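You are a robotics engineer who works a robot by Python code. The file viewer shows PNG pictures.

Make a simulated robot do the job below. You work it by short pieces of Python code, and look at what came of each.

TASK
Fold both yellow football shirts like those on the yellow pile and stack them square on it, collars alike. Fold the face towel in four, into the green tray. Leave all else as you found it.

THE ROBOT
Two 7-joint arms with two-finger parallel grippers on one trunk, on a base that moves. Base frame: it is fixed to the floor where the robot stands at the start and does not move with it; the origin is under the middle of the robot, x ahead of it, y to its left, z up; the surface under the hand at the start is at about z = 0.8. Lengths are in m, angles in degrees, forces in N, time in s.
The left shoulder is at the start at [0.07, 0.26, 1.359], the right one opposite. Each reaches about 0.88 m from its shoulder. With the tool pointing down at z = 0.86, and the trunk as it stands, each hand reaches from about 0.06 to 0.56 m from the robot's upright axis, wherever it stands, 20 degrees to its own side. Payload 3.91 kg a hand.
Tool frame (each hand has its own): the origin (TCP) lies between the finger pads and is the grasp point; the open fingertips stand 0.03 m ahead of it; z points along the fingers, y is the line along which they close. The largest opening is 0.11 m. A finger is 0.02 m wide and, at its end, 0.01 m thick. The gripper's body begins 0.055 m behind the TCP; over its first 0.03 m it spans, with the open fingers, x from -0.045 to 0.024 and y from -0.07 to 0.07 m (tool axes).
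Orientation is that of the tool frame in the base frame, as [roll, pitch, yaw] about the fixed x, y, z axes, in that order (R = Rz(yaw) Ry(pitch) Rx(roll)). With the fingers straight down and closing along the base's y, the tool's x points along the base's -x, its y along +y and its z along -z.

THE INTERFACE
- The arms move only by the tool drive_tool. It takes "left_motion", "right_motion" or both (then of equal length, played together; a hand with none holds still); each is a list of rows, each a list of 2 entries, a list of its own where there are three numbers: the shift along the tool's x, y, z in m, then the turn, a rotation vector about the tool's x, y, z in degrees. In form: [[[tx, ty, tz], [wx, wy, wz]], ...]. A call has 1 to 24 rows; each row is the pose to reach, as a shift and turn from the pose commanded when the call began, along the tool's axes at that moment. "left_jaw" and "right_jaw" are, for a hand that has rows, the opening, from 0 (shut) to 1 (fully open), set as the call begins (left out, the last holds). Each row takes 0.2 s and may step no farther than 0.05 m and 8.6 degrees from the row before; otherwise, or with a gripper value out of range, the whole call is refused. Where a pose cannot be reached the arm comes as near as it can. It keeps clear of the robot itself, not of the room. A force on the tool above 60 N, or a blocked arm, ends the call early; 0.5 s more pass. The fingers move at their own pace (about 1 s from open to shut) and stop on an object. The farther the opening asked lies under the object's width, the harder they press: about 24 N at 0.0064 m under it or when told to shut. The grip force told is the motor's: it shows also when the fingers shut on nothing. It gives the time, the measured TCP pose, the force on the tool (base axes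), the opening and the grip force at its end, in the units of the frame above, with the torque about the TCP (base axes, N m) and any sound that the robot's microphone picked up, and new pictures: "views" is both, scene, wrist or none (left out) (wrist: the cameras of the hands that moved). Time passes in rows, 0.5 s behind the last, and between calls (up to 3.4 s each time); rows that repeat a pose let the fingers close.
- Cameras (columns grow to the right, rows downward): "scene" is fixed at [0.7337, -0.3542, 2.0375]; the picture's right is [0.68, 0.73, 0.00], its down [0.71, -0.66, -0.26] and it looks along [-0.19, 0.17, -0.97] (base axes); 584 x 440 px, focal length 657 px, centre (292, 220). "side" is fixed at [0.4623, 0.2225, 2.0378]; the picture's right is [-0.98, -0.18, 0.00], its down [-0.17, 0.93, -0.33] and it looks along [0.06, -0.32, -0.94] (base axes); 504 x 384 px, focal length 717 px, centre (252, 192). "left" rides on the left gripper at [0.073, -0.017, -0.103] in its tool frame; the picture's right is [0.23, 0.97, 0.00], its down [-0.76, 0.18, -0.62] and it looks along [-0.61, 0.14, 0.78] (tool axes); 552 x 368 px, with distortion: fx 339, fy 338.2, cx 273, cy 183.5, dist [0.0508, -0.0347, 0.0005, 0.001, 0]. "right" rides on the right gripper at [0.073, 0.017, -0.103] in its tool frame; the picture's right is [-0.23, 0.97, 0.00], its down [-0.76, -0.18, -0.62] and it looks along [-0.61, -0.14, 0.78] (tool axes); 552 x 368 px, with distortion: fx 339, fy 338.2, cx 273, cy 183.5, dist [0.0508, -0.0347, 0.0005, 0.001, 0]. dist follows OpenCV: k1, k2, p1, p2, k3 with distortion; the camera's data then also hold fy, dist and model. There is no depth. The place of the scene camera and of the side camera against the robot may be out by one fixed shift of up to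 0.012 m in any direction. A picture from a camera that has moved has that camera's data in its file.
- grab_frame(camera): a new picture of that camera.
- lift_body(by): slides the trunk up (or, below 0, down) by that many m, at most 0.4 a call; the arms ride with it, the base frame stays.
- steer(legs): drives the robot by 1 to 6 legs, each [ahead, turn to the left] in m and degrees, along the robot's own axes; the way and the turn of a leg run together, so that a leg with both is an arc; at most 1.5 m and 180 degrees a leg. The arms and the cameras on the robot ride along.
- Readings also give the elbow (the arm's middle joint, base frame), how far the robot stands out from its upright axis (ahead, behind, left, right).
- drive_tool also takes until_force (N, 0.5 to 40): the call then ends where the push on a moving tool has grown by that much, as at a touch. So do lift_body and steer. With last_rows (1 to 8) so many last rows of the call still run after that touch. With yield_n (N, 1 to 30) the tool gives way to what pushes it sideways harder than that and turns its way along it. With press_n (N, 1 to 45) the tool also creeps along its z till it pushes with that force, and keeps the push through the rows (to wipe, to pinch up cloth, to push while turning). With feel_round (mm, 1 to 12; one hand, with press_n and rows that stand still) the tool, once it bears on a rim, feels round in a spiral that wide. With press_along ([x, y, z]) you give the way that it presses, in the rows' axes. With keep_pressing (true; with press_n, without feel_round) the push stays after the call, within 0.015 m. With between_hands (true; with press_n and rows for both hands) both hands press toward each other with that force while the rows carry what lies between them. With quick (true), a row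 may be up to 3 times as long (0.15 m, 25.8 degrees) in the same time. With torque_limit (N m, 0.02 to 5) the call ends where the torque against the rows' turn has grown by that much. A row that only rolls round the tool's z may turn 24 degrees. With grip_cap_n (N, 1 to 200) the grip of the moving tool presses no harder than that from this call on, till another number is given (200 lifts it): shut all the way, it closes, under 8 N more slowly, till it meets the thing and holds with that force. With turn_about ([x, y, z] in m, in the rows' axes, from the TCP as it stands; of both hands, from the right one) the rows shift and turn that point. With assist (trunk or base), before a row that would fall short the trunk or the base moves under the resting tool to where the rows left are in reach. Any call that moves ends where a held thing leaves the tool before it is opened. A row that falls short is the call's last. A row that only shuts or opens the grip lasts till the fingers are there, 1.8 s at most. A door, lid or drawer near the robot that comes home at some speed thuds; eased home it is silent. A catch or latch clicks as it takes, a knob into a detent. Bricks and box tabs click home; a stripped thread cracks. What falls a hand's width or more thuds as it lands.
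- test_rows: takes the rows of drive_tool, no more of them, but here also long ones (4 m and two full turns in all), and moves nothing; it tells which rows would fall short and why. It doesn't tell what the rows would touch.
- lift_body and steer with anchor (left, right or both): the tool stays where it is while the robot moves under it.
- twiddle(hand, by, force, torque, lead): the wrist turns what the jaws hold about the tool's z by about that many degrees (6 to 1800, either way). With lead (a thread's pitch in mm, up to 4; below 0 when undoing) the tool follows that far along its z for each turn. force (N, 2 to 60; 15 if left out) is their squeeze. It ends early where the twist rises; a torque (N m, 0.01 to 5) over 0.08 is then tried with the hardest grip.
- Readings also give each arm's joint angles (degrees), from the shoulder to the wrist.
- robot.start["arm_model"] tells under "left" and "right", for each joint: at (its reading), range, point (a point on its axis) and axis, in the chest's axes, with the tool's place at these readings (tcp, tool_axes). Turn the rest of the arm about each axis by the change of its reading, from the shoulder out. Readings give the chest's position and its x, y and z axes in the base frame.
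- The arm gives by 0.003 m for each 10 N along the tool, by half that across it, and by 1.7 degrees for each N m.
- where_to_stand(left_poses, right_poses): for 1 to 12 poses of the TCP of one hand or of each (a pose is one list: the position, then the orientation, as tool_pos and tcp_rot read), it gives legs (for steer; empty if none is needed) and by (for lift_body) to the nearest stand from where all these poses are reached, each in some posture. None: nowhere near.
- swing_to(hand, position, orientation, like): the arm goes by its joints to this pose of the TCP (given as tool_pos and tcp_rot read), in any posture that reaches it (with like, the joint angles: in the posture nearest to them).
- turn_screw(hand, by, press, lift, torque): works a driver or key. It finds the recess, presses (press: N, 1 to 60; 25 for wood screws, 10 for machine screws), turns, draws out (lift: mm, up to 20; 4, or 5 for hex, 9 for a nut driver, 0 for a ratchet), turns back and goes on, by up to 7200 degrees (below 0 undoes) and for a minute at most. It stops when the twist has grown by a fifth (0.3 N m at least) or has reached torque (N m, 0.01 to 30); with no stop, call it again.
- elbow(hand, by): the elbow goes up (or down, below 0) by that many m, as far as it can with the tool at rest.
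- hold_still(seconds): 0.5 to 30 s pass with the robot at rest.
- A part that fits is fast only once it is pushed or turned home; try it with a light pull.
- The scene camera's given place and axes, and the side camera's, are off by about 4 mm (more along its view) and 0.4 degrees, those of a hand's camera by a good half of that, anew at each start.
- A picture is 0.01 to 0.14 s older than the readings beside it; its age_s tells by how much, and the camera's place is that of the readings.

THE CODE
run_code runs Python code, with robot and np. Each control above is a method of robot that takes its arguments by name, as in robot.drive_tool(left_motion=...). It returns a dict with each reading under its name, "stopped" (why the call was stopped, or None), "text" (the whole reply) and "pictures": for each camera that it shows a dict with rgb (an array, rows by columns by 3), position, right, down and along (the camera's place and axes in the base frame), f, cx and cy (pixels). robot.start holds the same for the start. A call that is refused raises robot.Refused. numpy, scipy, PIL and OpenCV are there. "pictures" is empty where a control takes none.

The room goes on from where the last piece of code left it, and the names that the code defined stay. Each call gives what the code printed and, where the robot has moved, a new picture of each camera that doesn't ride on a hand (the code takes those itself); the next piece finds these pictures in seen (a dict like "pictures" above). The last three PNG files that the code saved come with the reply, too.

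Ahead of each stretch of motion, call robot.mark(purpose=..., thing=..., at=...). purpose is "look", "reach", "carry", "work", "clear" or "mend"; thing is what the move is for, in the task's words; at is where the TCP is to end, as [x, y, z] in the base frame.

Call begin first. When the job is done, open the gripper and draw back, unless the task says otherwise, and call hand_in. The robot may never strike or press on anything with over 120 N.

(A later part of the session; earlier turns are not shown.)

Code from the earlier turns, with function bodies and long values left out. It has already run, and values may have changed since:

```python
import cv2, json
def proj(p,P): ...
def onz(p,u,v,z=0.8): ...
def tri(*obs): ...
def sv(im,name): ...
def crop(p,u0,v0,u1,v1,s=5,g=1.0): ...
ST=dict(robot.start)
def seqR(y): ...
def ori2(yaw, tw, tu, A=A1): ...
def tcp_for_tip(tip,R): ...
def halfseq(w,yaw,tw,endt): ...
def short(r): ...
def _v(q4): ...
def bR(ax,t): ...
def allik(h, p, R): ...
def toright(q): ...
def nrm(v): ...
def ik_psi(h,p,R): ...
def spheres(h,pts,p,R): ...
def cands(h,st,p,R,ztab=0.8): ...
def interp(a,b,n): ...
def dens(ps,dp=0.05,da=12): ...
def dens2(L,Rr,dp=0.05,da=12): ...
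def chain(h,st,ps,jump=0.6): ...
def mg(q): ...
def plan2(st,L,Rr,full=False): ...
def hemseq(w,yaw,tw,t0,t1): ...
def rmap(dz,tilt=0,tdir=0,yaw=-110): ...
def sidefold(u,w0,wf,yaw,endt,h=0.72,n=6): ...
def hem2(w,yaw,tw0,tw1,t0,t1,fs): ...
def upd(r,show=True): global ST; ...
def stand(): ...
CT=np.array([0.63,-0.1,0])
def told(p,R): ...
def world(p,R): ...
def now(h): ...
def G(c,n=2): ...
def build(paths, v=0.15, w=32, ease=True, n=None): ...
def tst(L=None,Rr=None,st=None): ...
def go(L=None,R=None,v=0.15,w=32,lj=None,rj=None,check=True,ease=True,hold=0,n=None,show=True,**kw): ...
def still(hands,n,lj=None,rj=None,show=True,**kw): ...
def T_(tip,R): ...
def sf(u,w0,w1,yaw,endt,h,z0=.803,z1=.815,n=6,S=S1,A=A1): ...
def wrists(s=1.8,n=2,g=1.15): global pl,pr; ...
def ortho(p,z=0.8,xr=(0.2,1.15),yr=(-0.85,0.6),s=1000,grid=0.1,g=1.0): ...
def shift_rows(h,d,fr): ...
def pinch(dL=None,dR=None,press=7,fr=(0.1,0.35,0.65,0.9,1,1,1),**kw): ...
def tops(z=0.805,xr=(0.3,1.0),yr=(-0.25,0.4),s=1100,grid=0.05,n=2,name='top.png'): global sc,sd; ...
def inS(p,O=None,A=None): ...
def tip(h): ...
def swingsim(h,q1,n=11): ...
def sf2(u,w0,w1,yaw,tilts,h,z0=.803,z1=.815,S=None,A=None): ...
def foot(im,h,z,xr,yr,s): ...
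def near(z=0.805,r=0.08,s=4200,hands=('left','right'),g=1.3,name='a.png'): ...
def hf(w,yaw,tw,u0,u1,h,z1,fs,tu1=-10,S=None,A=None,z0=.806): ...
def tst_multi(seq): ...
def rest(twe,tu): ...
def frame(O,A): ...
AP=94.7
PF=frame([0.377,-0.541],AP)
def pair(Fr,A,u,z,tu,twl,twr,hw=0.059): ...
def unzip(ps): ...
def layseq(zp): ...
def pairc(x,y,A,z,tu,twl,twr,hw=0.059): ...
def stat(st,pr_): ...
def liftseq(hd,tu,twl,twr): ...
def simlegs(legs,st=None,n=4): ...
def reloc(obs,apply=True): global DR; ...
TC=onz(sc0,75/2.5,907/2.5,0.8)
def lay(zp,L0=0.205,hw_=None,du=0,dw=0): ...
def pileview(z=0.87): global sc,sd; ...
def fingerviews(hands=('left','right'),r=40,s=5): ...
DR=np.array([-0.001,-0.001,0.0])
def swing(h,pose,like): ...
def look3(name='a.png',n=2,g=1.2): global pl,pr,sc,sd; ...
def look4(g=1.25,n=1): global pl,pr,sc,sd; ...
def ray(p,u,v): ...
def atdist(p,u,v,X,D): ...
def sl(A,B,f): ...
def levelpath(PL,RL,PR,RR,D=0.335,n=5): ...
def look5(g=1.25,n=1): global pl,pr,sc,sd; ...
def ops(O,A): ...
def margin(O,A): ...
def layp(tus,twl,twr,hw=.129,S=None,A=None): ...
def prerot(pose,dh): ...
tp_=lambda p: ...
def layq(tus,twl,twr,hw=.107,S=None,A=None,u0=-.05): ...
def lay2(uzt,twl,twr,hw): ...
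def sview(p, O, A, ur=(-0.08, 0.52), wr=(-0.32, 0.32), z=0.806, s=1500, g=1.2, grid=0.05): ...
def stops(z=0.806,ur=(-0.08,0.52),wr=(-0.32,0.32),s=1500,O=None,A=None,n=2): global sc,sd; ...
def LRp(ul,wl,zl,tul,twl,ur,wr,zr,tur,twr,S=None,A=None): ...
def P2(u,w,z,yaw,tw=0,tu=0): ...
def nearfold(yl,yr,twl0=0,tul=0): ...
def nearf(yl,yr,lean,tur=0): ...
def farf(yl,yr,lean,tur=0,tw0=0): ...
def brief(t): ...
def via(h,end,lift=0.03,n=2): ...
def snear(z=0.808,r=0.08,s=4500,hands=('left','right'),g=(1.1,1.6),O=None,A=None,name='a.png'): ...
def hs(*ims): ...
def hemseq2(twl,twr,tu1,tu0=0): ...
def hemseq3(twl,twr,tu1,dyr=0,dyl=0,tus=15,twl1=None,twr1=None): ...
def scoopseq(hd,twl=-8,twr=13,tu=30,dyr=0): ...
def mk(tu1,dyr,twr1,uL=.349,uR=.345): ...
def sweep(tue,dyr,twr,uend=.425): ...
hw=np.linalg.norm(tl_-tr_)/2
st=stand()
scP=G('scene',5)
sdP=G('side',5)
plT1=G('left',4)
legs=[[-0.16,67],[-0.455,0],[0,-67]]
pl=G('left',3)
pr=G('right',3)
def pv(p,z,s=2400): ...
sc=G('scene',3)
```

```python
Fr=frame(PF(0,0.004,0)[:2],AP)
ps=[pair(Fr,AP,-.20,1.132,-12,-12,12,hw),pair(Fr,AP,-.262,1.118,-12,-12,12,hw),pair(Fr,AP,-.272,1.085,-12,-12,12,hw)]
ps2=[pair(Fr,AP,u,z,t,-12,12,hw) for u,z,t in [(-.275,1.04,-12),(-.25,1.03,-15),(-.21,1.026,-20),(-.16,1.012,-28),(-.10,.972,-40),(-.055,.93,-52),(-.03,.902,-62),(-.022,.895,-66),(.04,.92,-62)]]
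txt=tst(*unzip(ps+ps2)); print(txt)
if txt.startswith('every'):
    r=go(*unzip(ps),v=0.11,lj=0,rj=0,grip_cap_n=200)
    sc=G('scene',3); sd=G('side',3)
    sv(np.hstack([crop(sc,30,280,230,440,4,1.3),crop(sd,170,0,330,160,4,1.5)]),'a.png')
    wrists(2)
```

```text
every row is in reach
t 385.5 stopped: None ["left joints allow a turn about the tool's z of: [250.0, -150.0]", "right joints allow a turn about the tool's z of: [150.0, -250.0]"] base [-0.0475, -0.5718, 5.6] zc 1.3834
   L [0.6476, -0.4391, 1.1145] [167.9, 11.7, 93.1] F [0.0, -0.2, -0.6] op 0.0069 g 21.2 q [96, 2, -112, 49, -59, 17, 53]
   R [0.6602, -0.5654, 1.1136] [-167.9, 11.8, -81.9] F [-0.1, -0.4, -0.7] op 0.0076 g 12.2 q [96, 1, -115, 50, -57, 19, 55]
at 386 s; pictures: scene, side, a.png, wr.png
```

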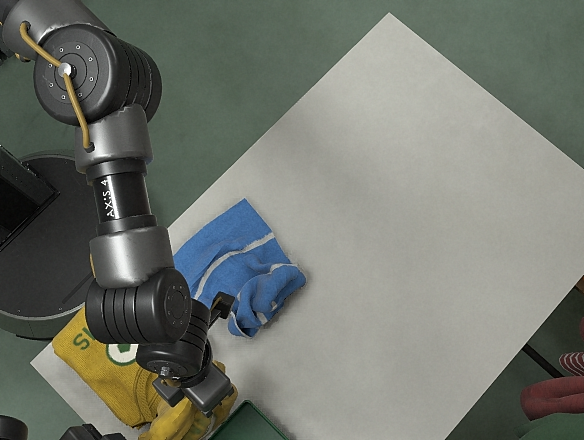

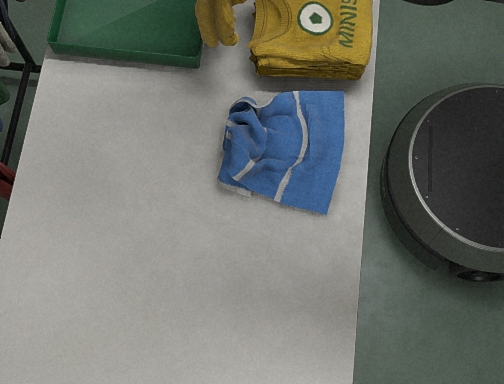

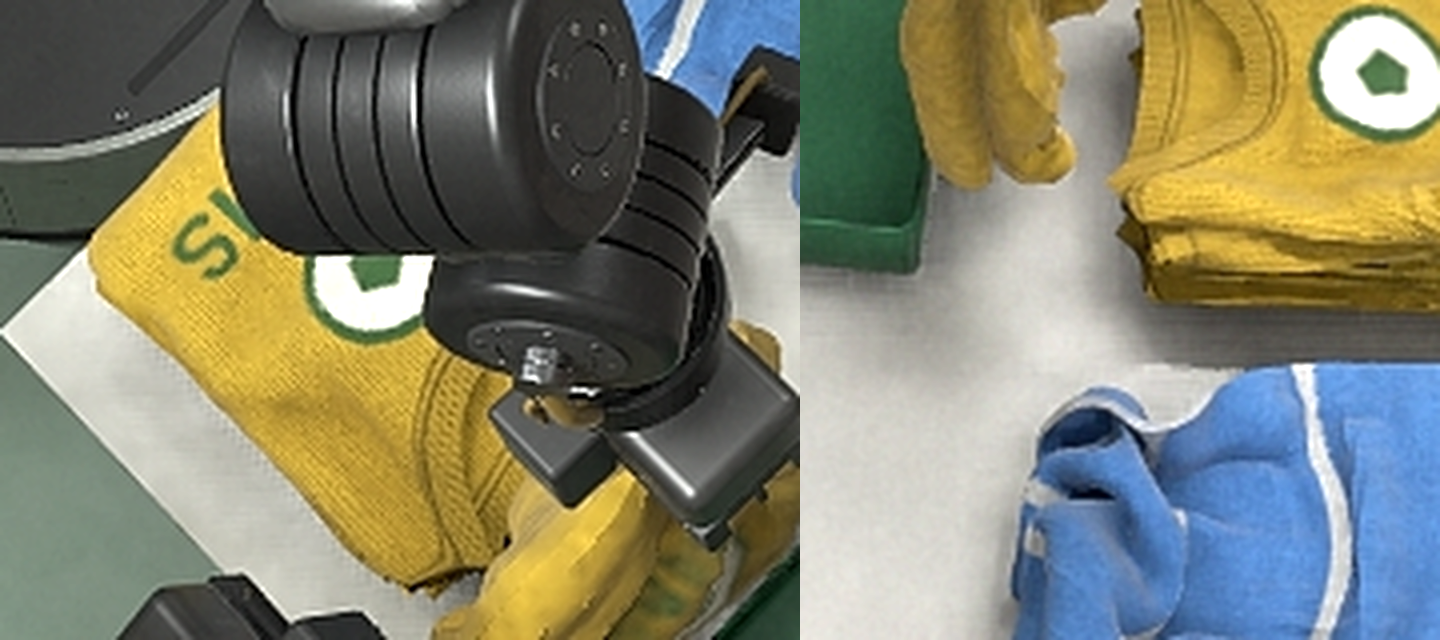

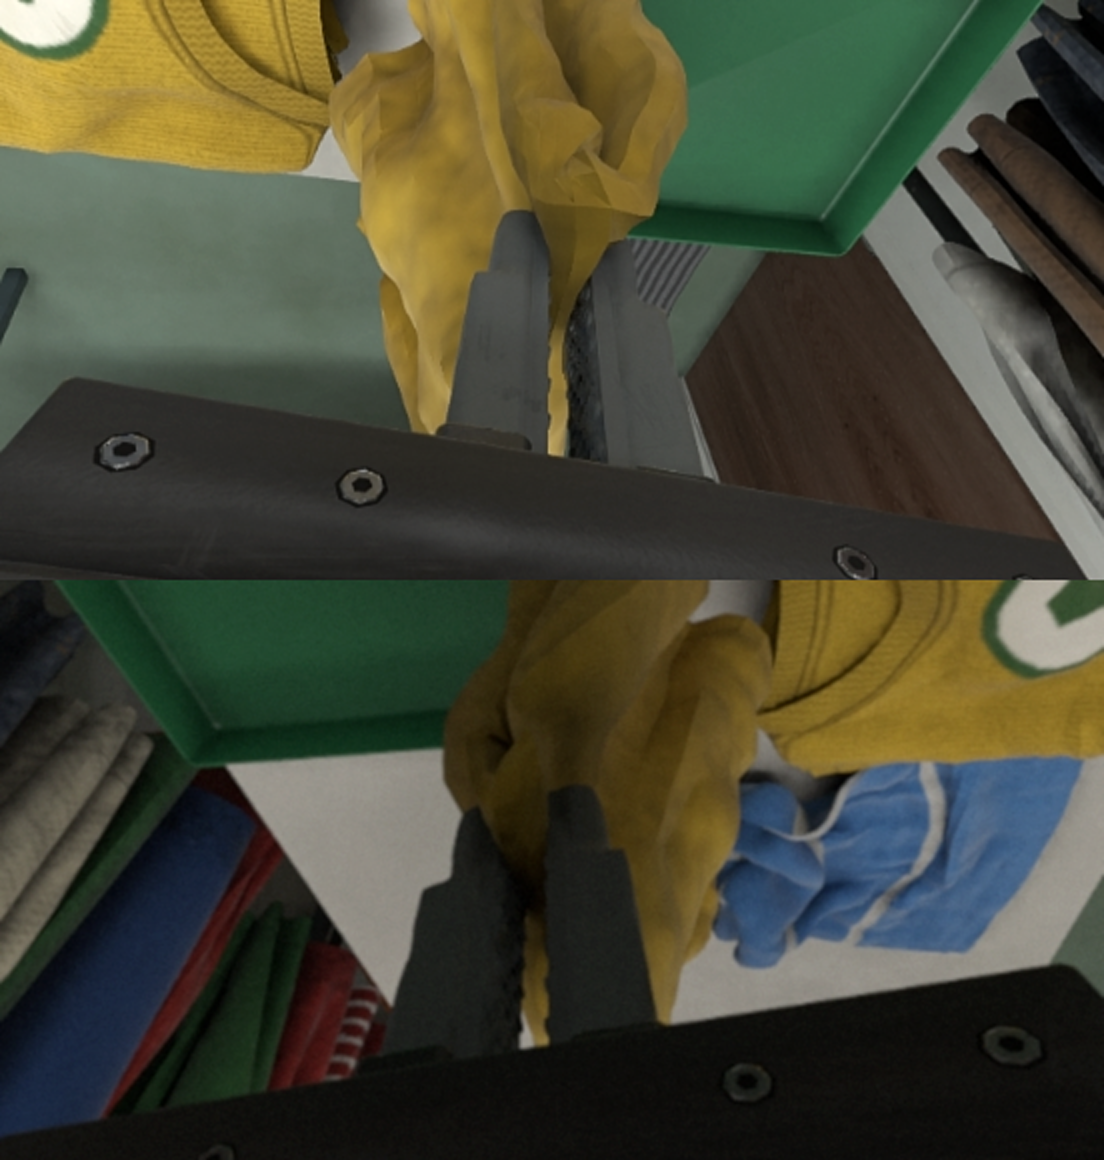

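```python
PO=[0.377,-0.541]
def uwz(p): 
    p=np.array(p); return np.r_[inS(p,PO,AP),p[2]].round(3)
def tri_(*a):
    r=tri(*a); 
    return (uwz(r[0]),r[1:]) if isinstance(r,tuple) else uwz(r)
print('bulge',tri_((pl,332/2,100/2),(pr,768/2,75/2)))
print('hem L',tri_((pr,716/2,350/2),(sd,170+(1072-800)/4,160/4)))
print('hem L2',tri_((pr,700/2,375/2),(sd,170+(1050-800)/4,180/4)))
for z in (.88,.90,.92): print(z,'shoulderL side',uwz(onz(sd,170+(965-800)/4,187/4,z)),'hemL side',uwz(onz(sd,170+(1045-800)/4,182/4,z)),'hem R',uwz(onz(pl,382/2,280/2,z)),uwz(onz(pl,360/2,228/2,z)))
print('shirt1 neck L',tri_((pr,757/2,130/2),(sd,170+(1112-800)/4,183/4)),'neck R',tri_((pl,332/2,100/2),(sc,30+500/4,280+545/4)))
print('shirt1 logo',tri_((scP,125,346),(sdP,315.3,18.3)))
print('tips',uwz(tip('left')),uwz(tip('right')))
print('shirt1 fold corner L',tri_((scP,121,275),(sdP,240+1010/8,515/8)))
```

```text
bulge (array([-0.22 , -0.002,  0.932]), ([0.0016, 0.0016],))
hem L (array([-0.238,  0.12 ,  0.97 ]), ([0.0027, 0.0027],))
hem L2 (array([-0.246,  0.133,  0.975]), ([0.003, 0.003],))
0.88 shoulderL side [-0.29   0.085  0.88 ] hemL side [-0.254  0.079  0.88 ] hem R [-0.247 -0.153  0.88 ] [-0.233 -0.112  0.88 ]
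0.9 shoulderL side [-0.287  0.097  0.9  ] hemL side [-0.252  0.091  0.9  ] hem R [-0.246 -0.133  0.9  ] [-0.233 -0.095  0.9  ]
0.92 shoulderL side [-0.285  0.108  0.92 ] hemL side [-0.25   0.102  0.92 ] hem R [-0.245 -0.114  0.92 ] [-0.233 -0.078  0.92 ]
shirt1 neck L (array([-0.222,  0.067,  0.865]), ([0.0026, 0.0026],)) neck R (array([-0.221, -0.034,  0.878]), ([0.0019, 0.0019],))
shirt1 logo (array([-0.105,  0.015,  0.895]), ([0.0003, 0.0003],))
tips [-0.271  0.061  1.086] [-0.272 -0.054  1.085]
shirt1 fold corner L (array([-0.006,  0.095,  0.883]), ([0.0006, 0.0006],))
at 386 s; pictures: none, as the robot has not moved
```

```python
Fr=frame(PF(0,0.008,0)[:2],AP)
ps=[pair(Fr,AP,u,z,t,-12,12,hw) for u,z,t in [(-.281,1.055,-12),(-.277,1.028,-12),(-.25,1.021,-15),(-.21,1.019,-20),(-.16,1.008,-28),(-.10,.974,-40),(-.058,.940,-52)]]
txt=tst(*unzip(ps)); print(txt)
if txt.startswith('every'):
    r=go(*unzip(ps),v=0.09,w=25,lj=0,rj=0,grip_cap_n=200)
    pileview(0.90); wrists(2)
```

```text
every row is in reach
t 390.7 stopped: None ["left joints allow a turn about the tool's z of: [290.0, -270.0]", "right joints allow a turn about the tool's z of: [270.0, -300.0]"] base [-0.0475, -0.5718, 5.6] zc 1.3833
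   L [0.4183, -0.4544, 0.9574] [127.5, 7.3, 86.0] F [0.1, 0.0, -0.1] op 0.0069 g 21.2 q [81, 7, -142, 114, -16, -79, 69]
   R [0.431, -0.5824, 0.9583] [-127.2, 7.5, -75.0] F [-0.2, 0.0, -0.6] op 0.0076 g 11.6 q [79, 6, -136, 112, -31, -79, 80]
at 391 s; pictures: scene, side, top.png, wr.png
```

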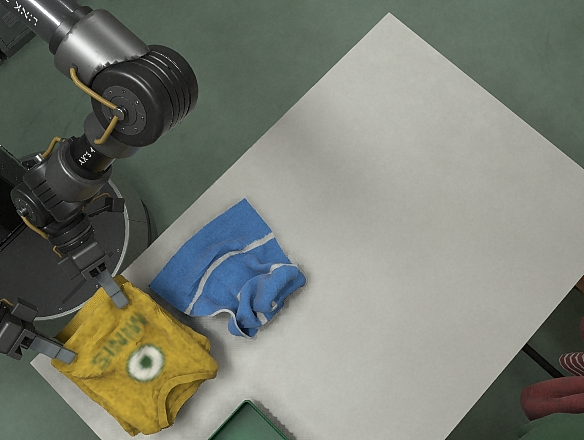

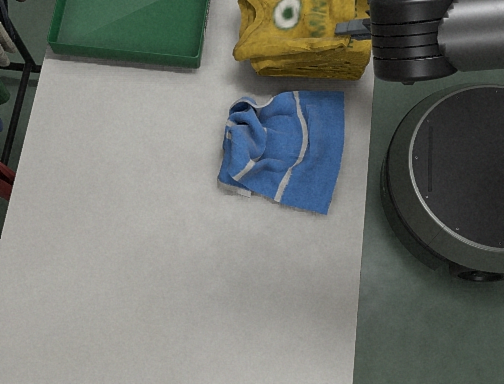

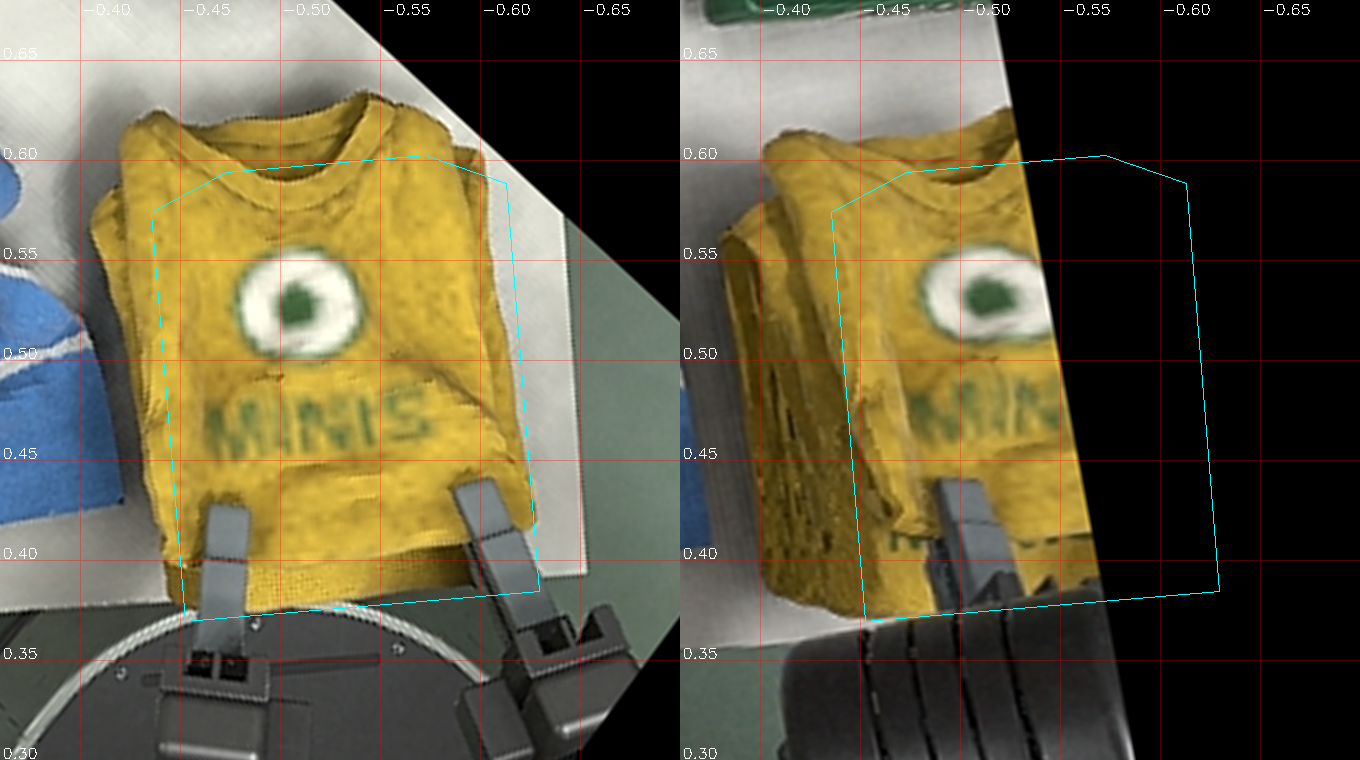

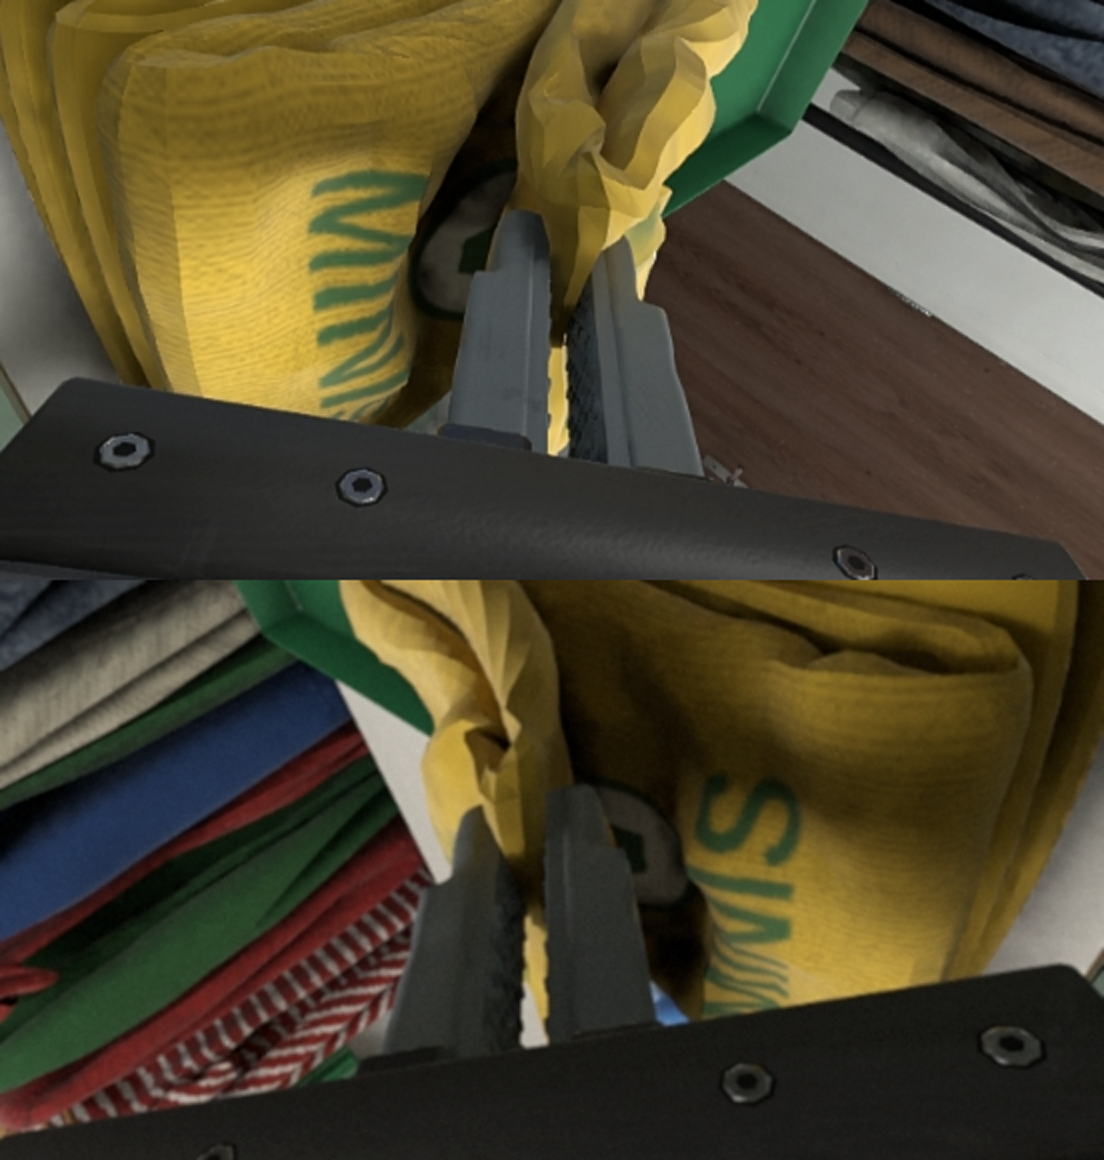

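```python
def pxz(p,x,y,z): 
    a=proj(p,np.array([x,y,z])); return (p,float(np.ravel(a)[0]),float(np.ravel(a)[1]))
print('M foot',tri_(pxz(scP,.399,-.4755,.87),(pl,314/2,186/2)))
print('M top',tri_(pxz(scP,.4235,-.4765,.87),(pl,420/2,180/2)))
print('S foot',tri_(pxz(scP,.404,-.574,.87),(pr,799/2,245/2)))
print('S top',tri_(pxz(scP,.431,-.573,.87),(pr,697/2,232/2)))
print('logo2',tri_(pxz(sc,.528,-.508,.90),pxz(sd,.531,-.515,.90)))
print('shoulder L2',tri_(pxz(sc,.622,-.434,.90),pxz(sd,.613,-.414,.90)))
print('tips',uwz(tip('left')),uwz(tip('right')))
```

```text
M foot (array([-0.034,  0.065,  0.892]), ([0.0002, 0.0002],))
M top (array([-0.059,  0.062,  0.899]), ([0.001, 0.001],))
S foot (array([-0.029, -0.031,  0.89 ]), ([0.0008, 0.0008],))
S top (array([-0.056, -0.03 ,  0.897]), ([0.0031, 0.0031],))
logo2 (array([-0.156,  0.022,  0.914]), ([0.0001, 0.0001],))
shoulder L2 (array([-0.249,  0.084,  0.86 ]), ([0.0002, 0.0002],))
tips [-0.059  0.067  0.939] [-0.059 -0.049  0.94 ]
at 391 s; pictures: none, as the robot has not moved
```

```python
ps=[pair(frame(PF(0,0.005,0)[:2],AP-1),AP-1,-.036,.921,-59,-12,12,hw),pair(frame(PF(0,0.003,0)[:2],AP-2),AP-2,-.018,.910,-64,-12,12,hw)]
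txt=tst(*unzip(ps)); print(txt)
if txt.startswith('every'):
    r=go(*unzip(ps),v=0.06,w=20,lj=0,rj=0,grip_cap_n=200)
    pileview(0.90); wrists(2); print(uwz(tip('left')),uwz(tip('right')))
```

```text
every row is in reach
t 393.2 stopped: None ["left joints allow a turn about the tool's z of: [110.0, -70.0]", "right joints allow a turn about the tool's z of: [90.0, -80.0]"] base [-0.0475, -0.5718, 5.6] zc 1.3833
   L [0.3771, -0.4666, 0.9224] [115.1, 5.4, 82.6] F [0.1, -0.1, -0.5] op 0.0069 g 20.9 q [71, -4, -148, 108, -38, -98, 96]
   R [0.3846, -0.5929, 0.922] [-115.4, 4.9, -75.5] F [-0.3, 0.0, -0.5] op 0.0076 g 11.2 q [68, 0, -141, 108, -36, -100, 87]
[-0.02   0.058  0.91 ] [-0.015 -0.056  0.909]
at 393 s; pictures: scene, side, top.png, wr.png
```

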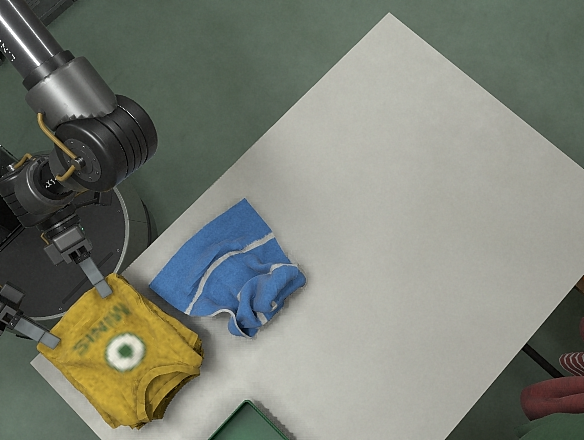

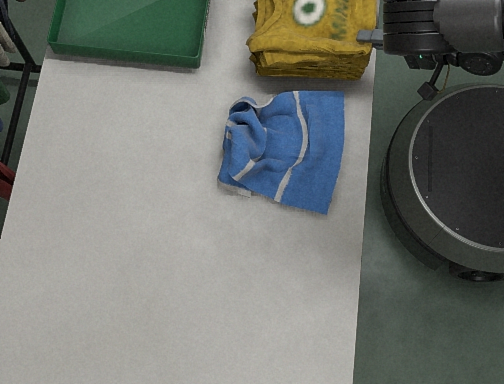

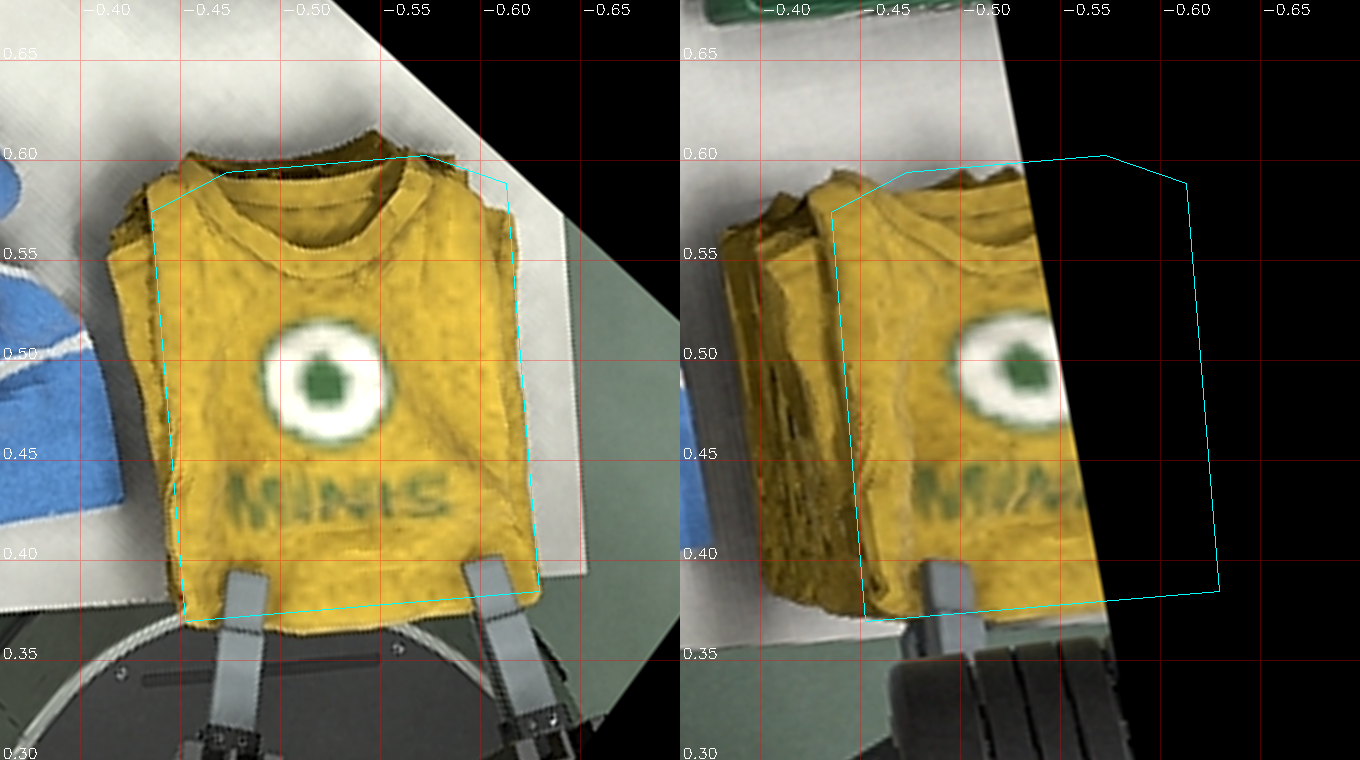

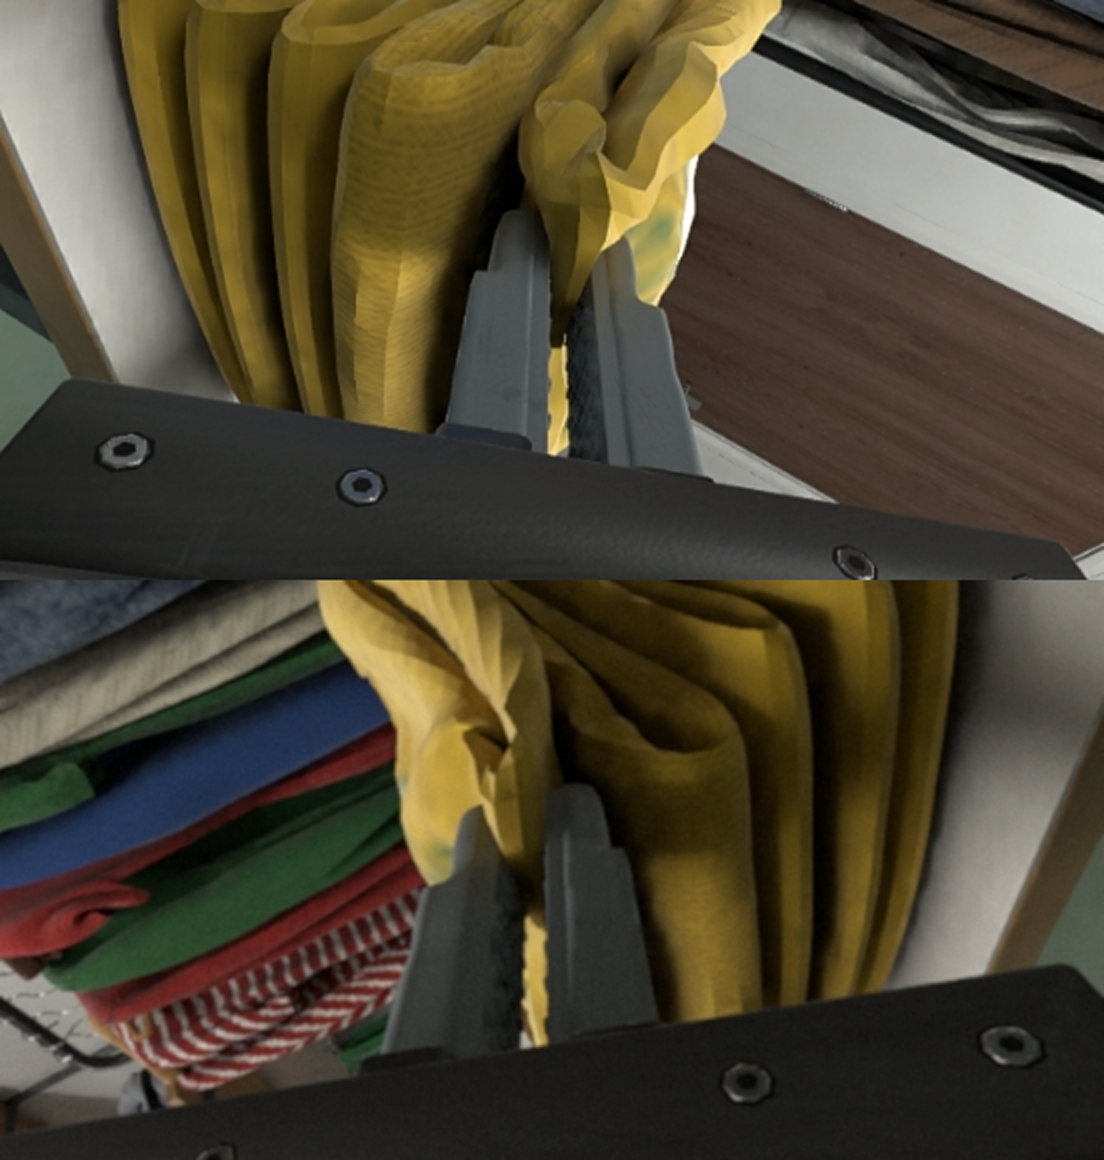

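```python
robot.mark(purpose='clear',thing='second yellow football shirt on the pile',at=[0.31,-0.54,0.95])
d=np.array([0,0,0.0075])
r=upd(robot.drive_tool(left_motion=shift_rows('left',d,(1,1)),right_motion=shift_rows('right',d,(1,1)),left_jaw=0.2,right_jaw=0.2))
wrists(2)
Fr=frame(PF(0,0.003,0)[:2],AP-2)
ps=[pair(Fr,AP-2,-.005,.918,-62,-12,12,hw),pair(Fr,AP-2,.015,.920,-58,-12,12,hw+.002),pair(Fr,AP-2,.04,.935,-52,-12,12,hw+.008)]
print(tst(*unzip(ps)))
```

```text
t 394.3 stopped: None ["left joints allow a turn about the tool's z of: [100.0, -80.0]", "right joints allow a turn about the tool's z of: [90.0, -70.0]"] base [-0.0475, -0.5718, 5.6] zc 1.3828
   L [0.3776, -0.4666, 0.9304] [115.2, 5.4, 82.6] F [-0.2, 0.0, -0.3] op 0.0218 g 0.1 q [71, -2, -144, 109, -43, -99, 97]
   R [0.385, -0.5929, 0.9299] [-115.5, 4.9, -75.5] F [-0.6, -0.5, -0.5] op 0.0224 g 0.1 q [68, 2, -139, 109, -38, -101, 86]
every row is in reach
at 395 s; pictures: scene, side, wr.png
```

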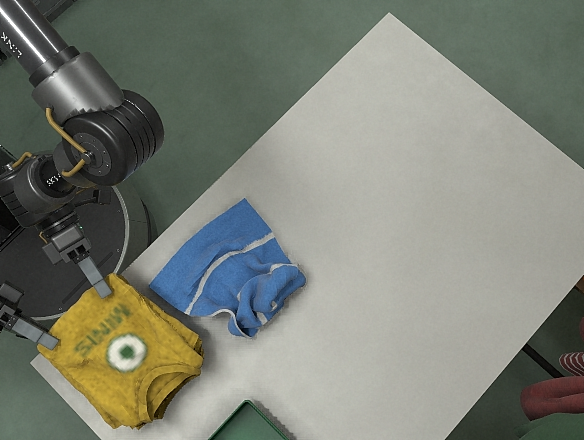

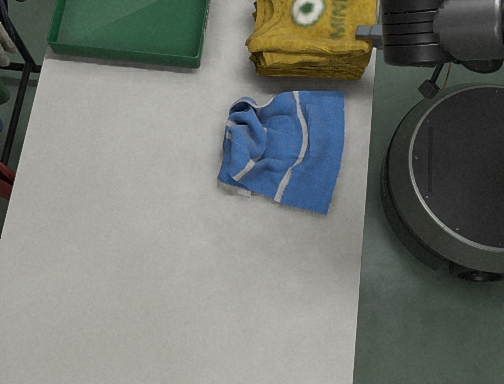

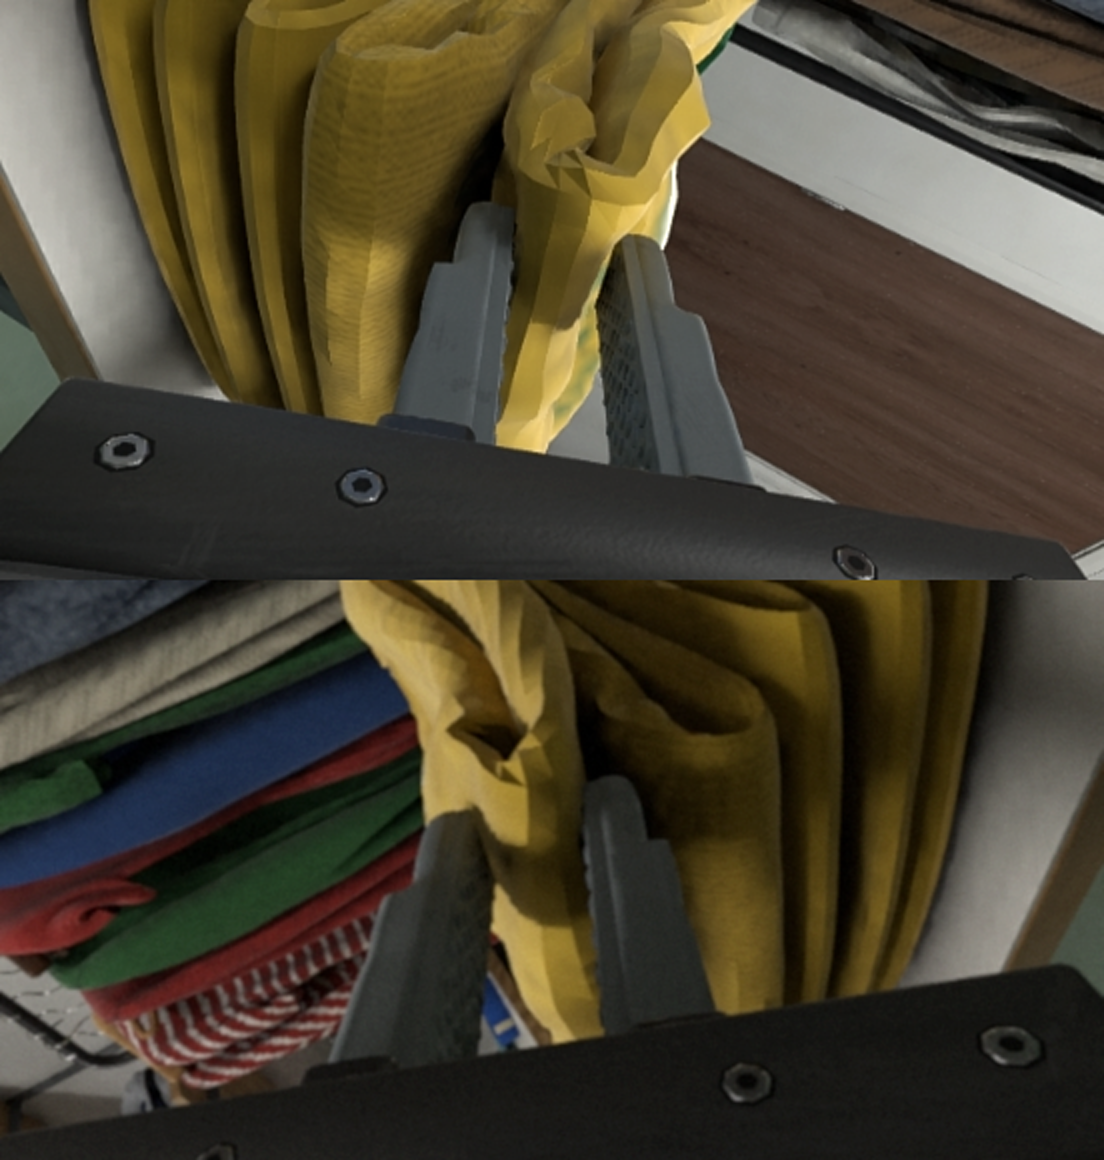

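```python
ps=[pair(Fr,AP-2,-.0165,.922,-64,-12,12,hw),pair(Fr,AP-2,-.004,.923,-63,-12,12,hw),pair(Fr,AP-2,.016,.923,-60,-12,12,hw+.002),pair(Fr,AP-2,.042,.938,-52,-12,12,hw+.008)]
r=go(*unzip(ps),v=0.045,w=20,lj=0.29,rj=0.29)
pileview(0.90); wrists(2)
```

```text
t 397.0 stopped: None ["left joints allow a turn about the tool's z of: [250.0, -100.0]", "right joints allow a turn about the tool's z of: [110.0, -70.0]"] base [-0.0475, -0.5718, 5.6] zc 1.3834
   L [0.3197, -0.4601, 0.956] [127.5, 7.2, 84.2] F [-0.3, -0.2, -0.5] op 0.0317 g 0.1 q [64, 13, -126, 124, -43, -97, 77]
   R [0.3284, -0.6037, 0.9561] [-127.4, 7.3, -77.1] F [0.0, -0.4, -0.6] op 0.0314 g 0.0 q [61, 14, -124, 124, -33, -100, 66]
at 397 s; pictures: scene, side, top.png, wr.png
```

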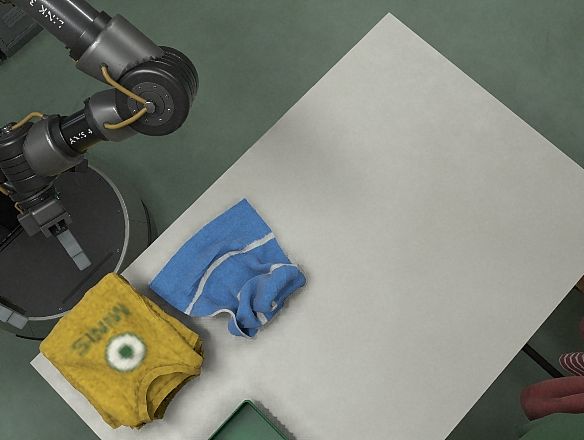

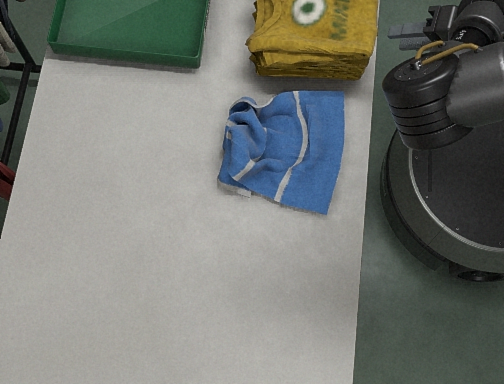

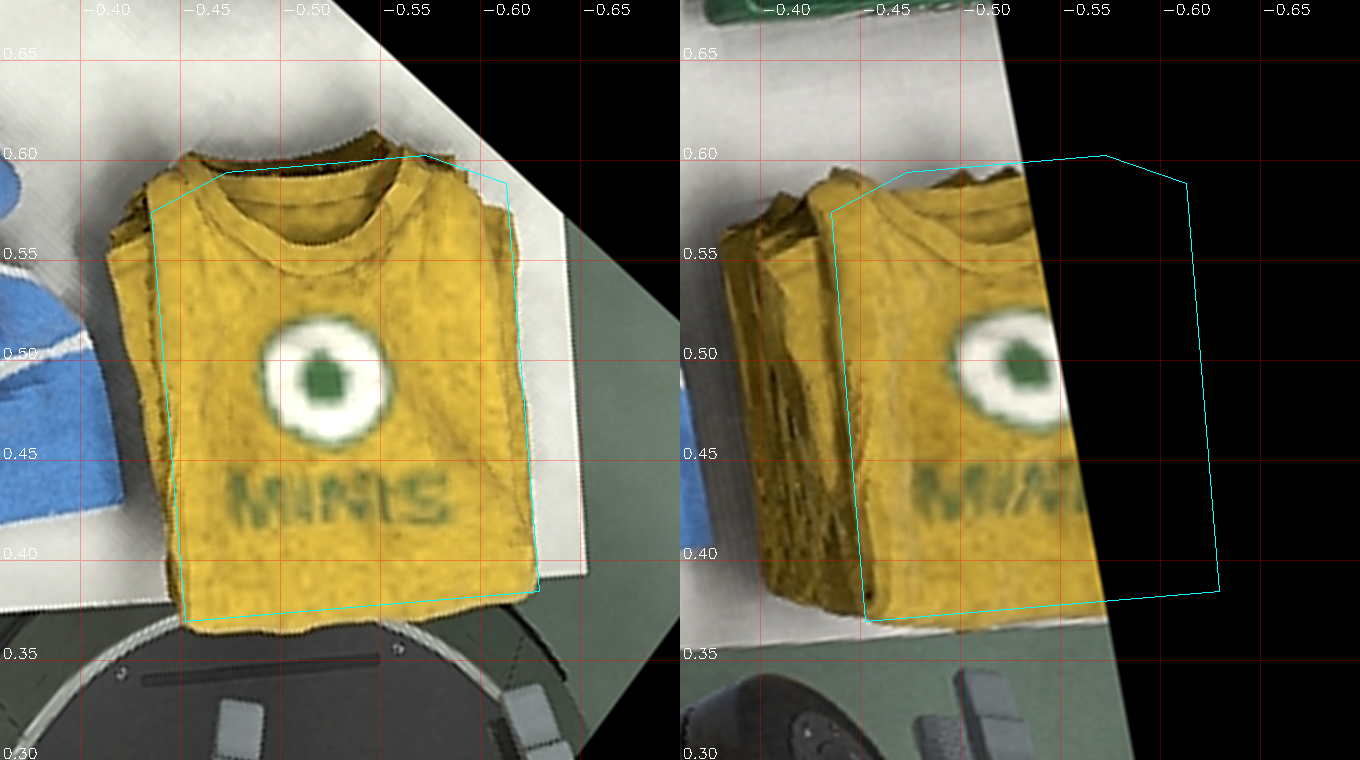

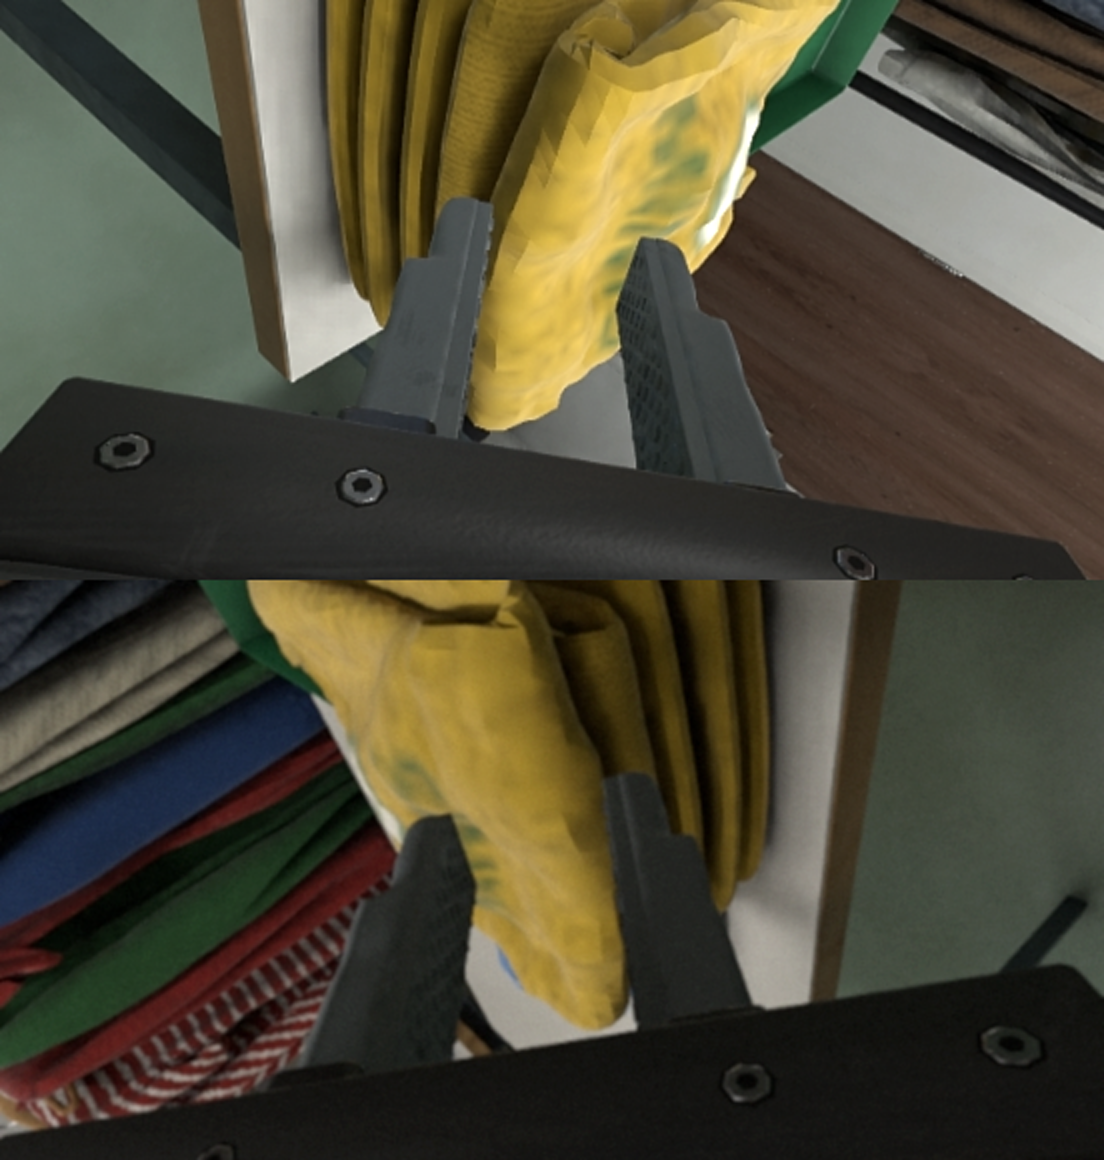

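```python
sc=G('scene',6); sd=G('side',6); scT,sdT=sc,sd
xr=(0.36,0.66); yr=(-0.47,-0.14)
sv(np.hstack([ortho(sc,0.806,xr,yr,2900,0.05,1.1),ortho(sd,0.806,xr,yr,2900,0.05,1.1)]),'top.png')
sv(crop(plT1,0,50,120,200,7,1.1),'a.png')
```

```text
at 397 s; pictures: top.png, a.png
```

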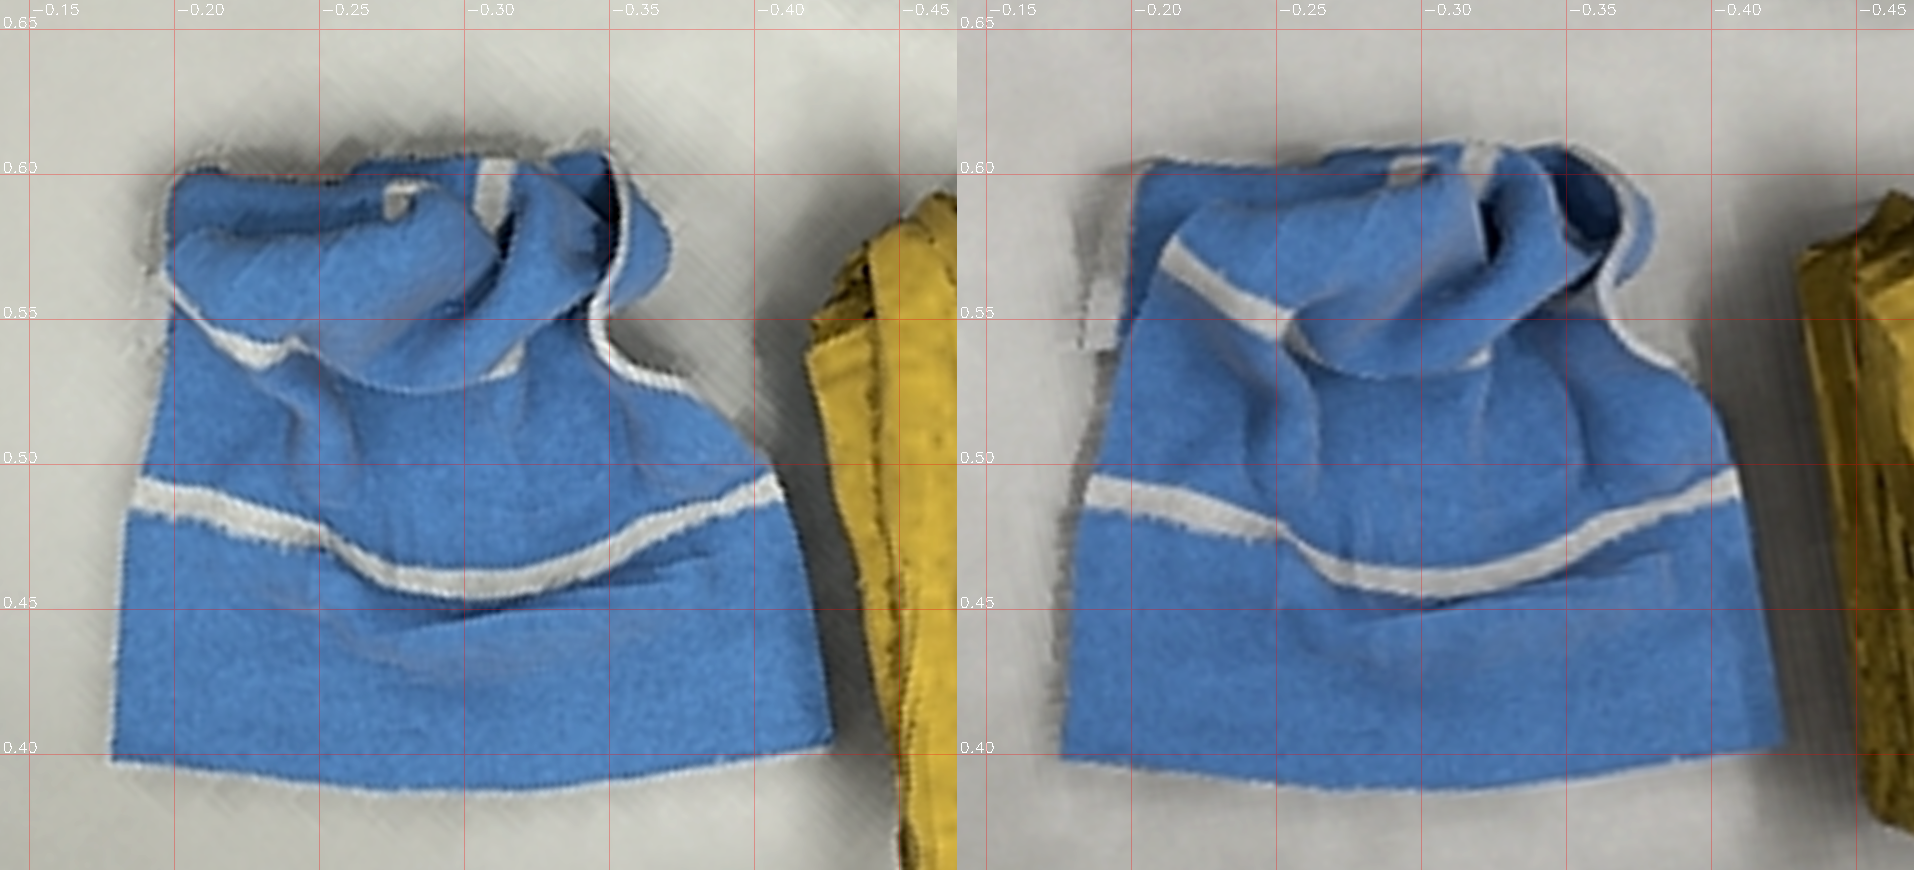

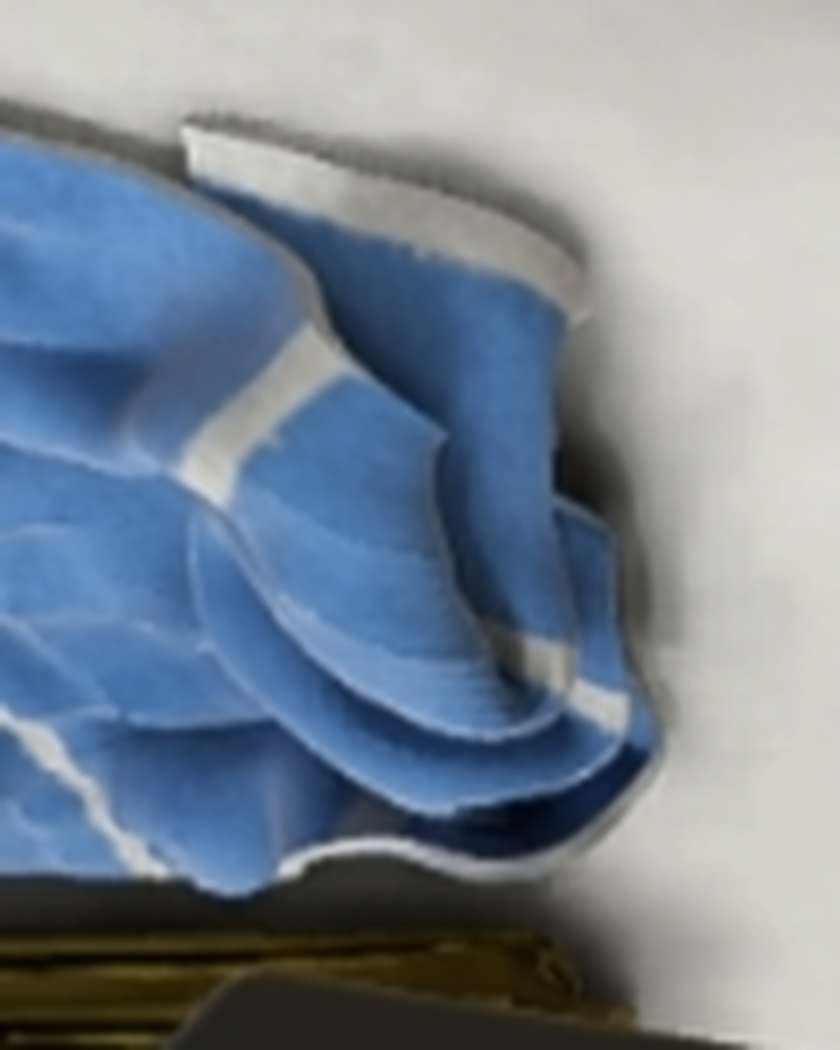

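```python
print(DR,CT,stand(),ST['stands out'],ST['left_elbow'],ST['right_elbow'])
```

```text
[0.0065 0.0136 0.8331] [ 0.63 -0.1   0.  ] (-0.0472, -0.5727, 5.6, 1.3834) [0.48, 0.28, 0.4, 0.4] [0.319, -0.214, 1.206] [0.371, -0.858, 1.188]
at 397 s; pictures: none, as the robot has not moved
```

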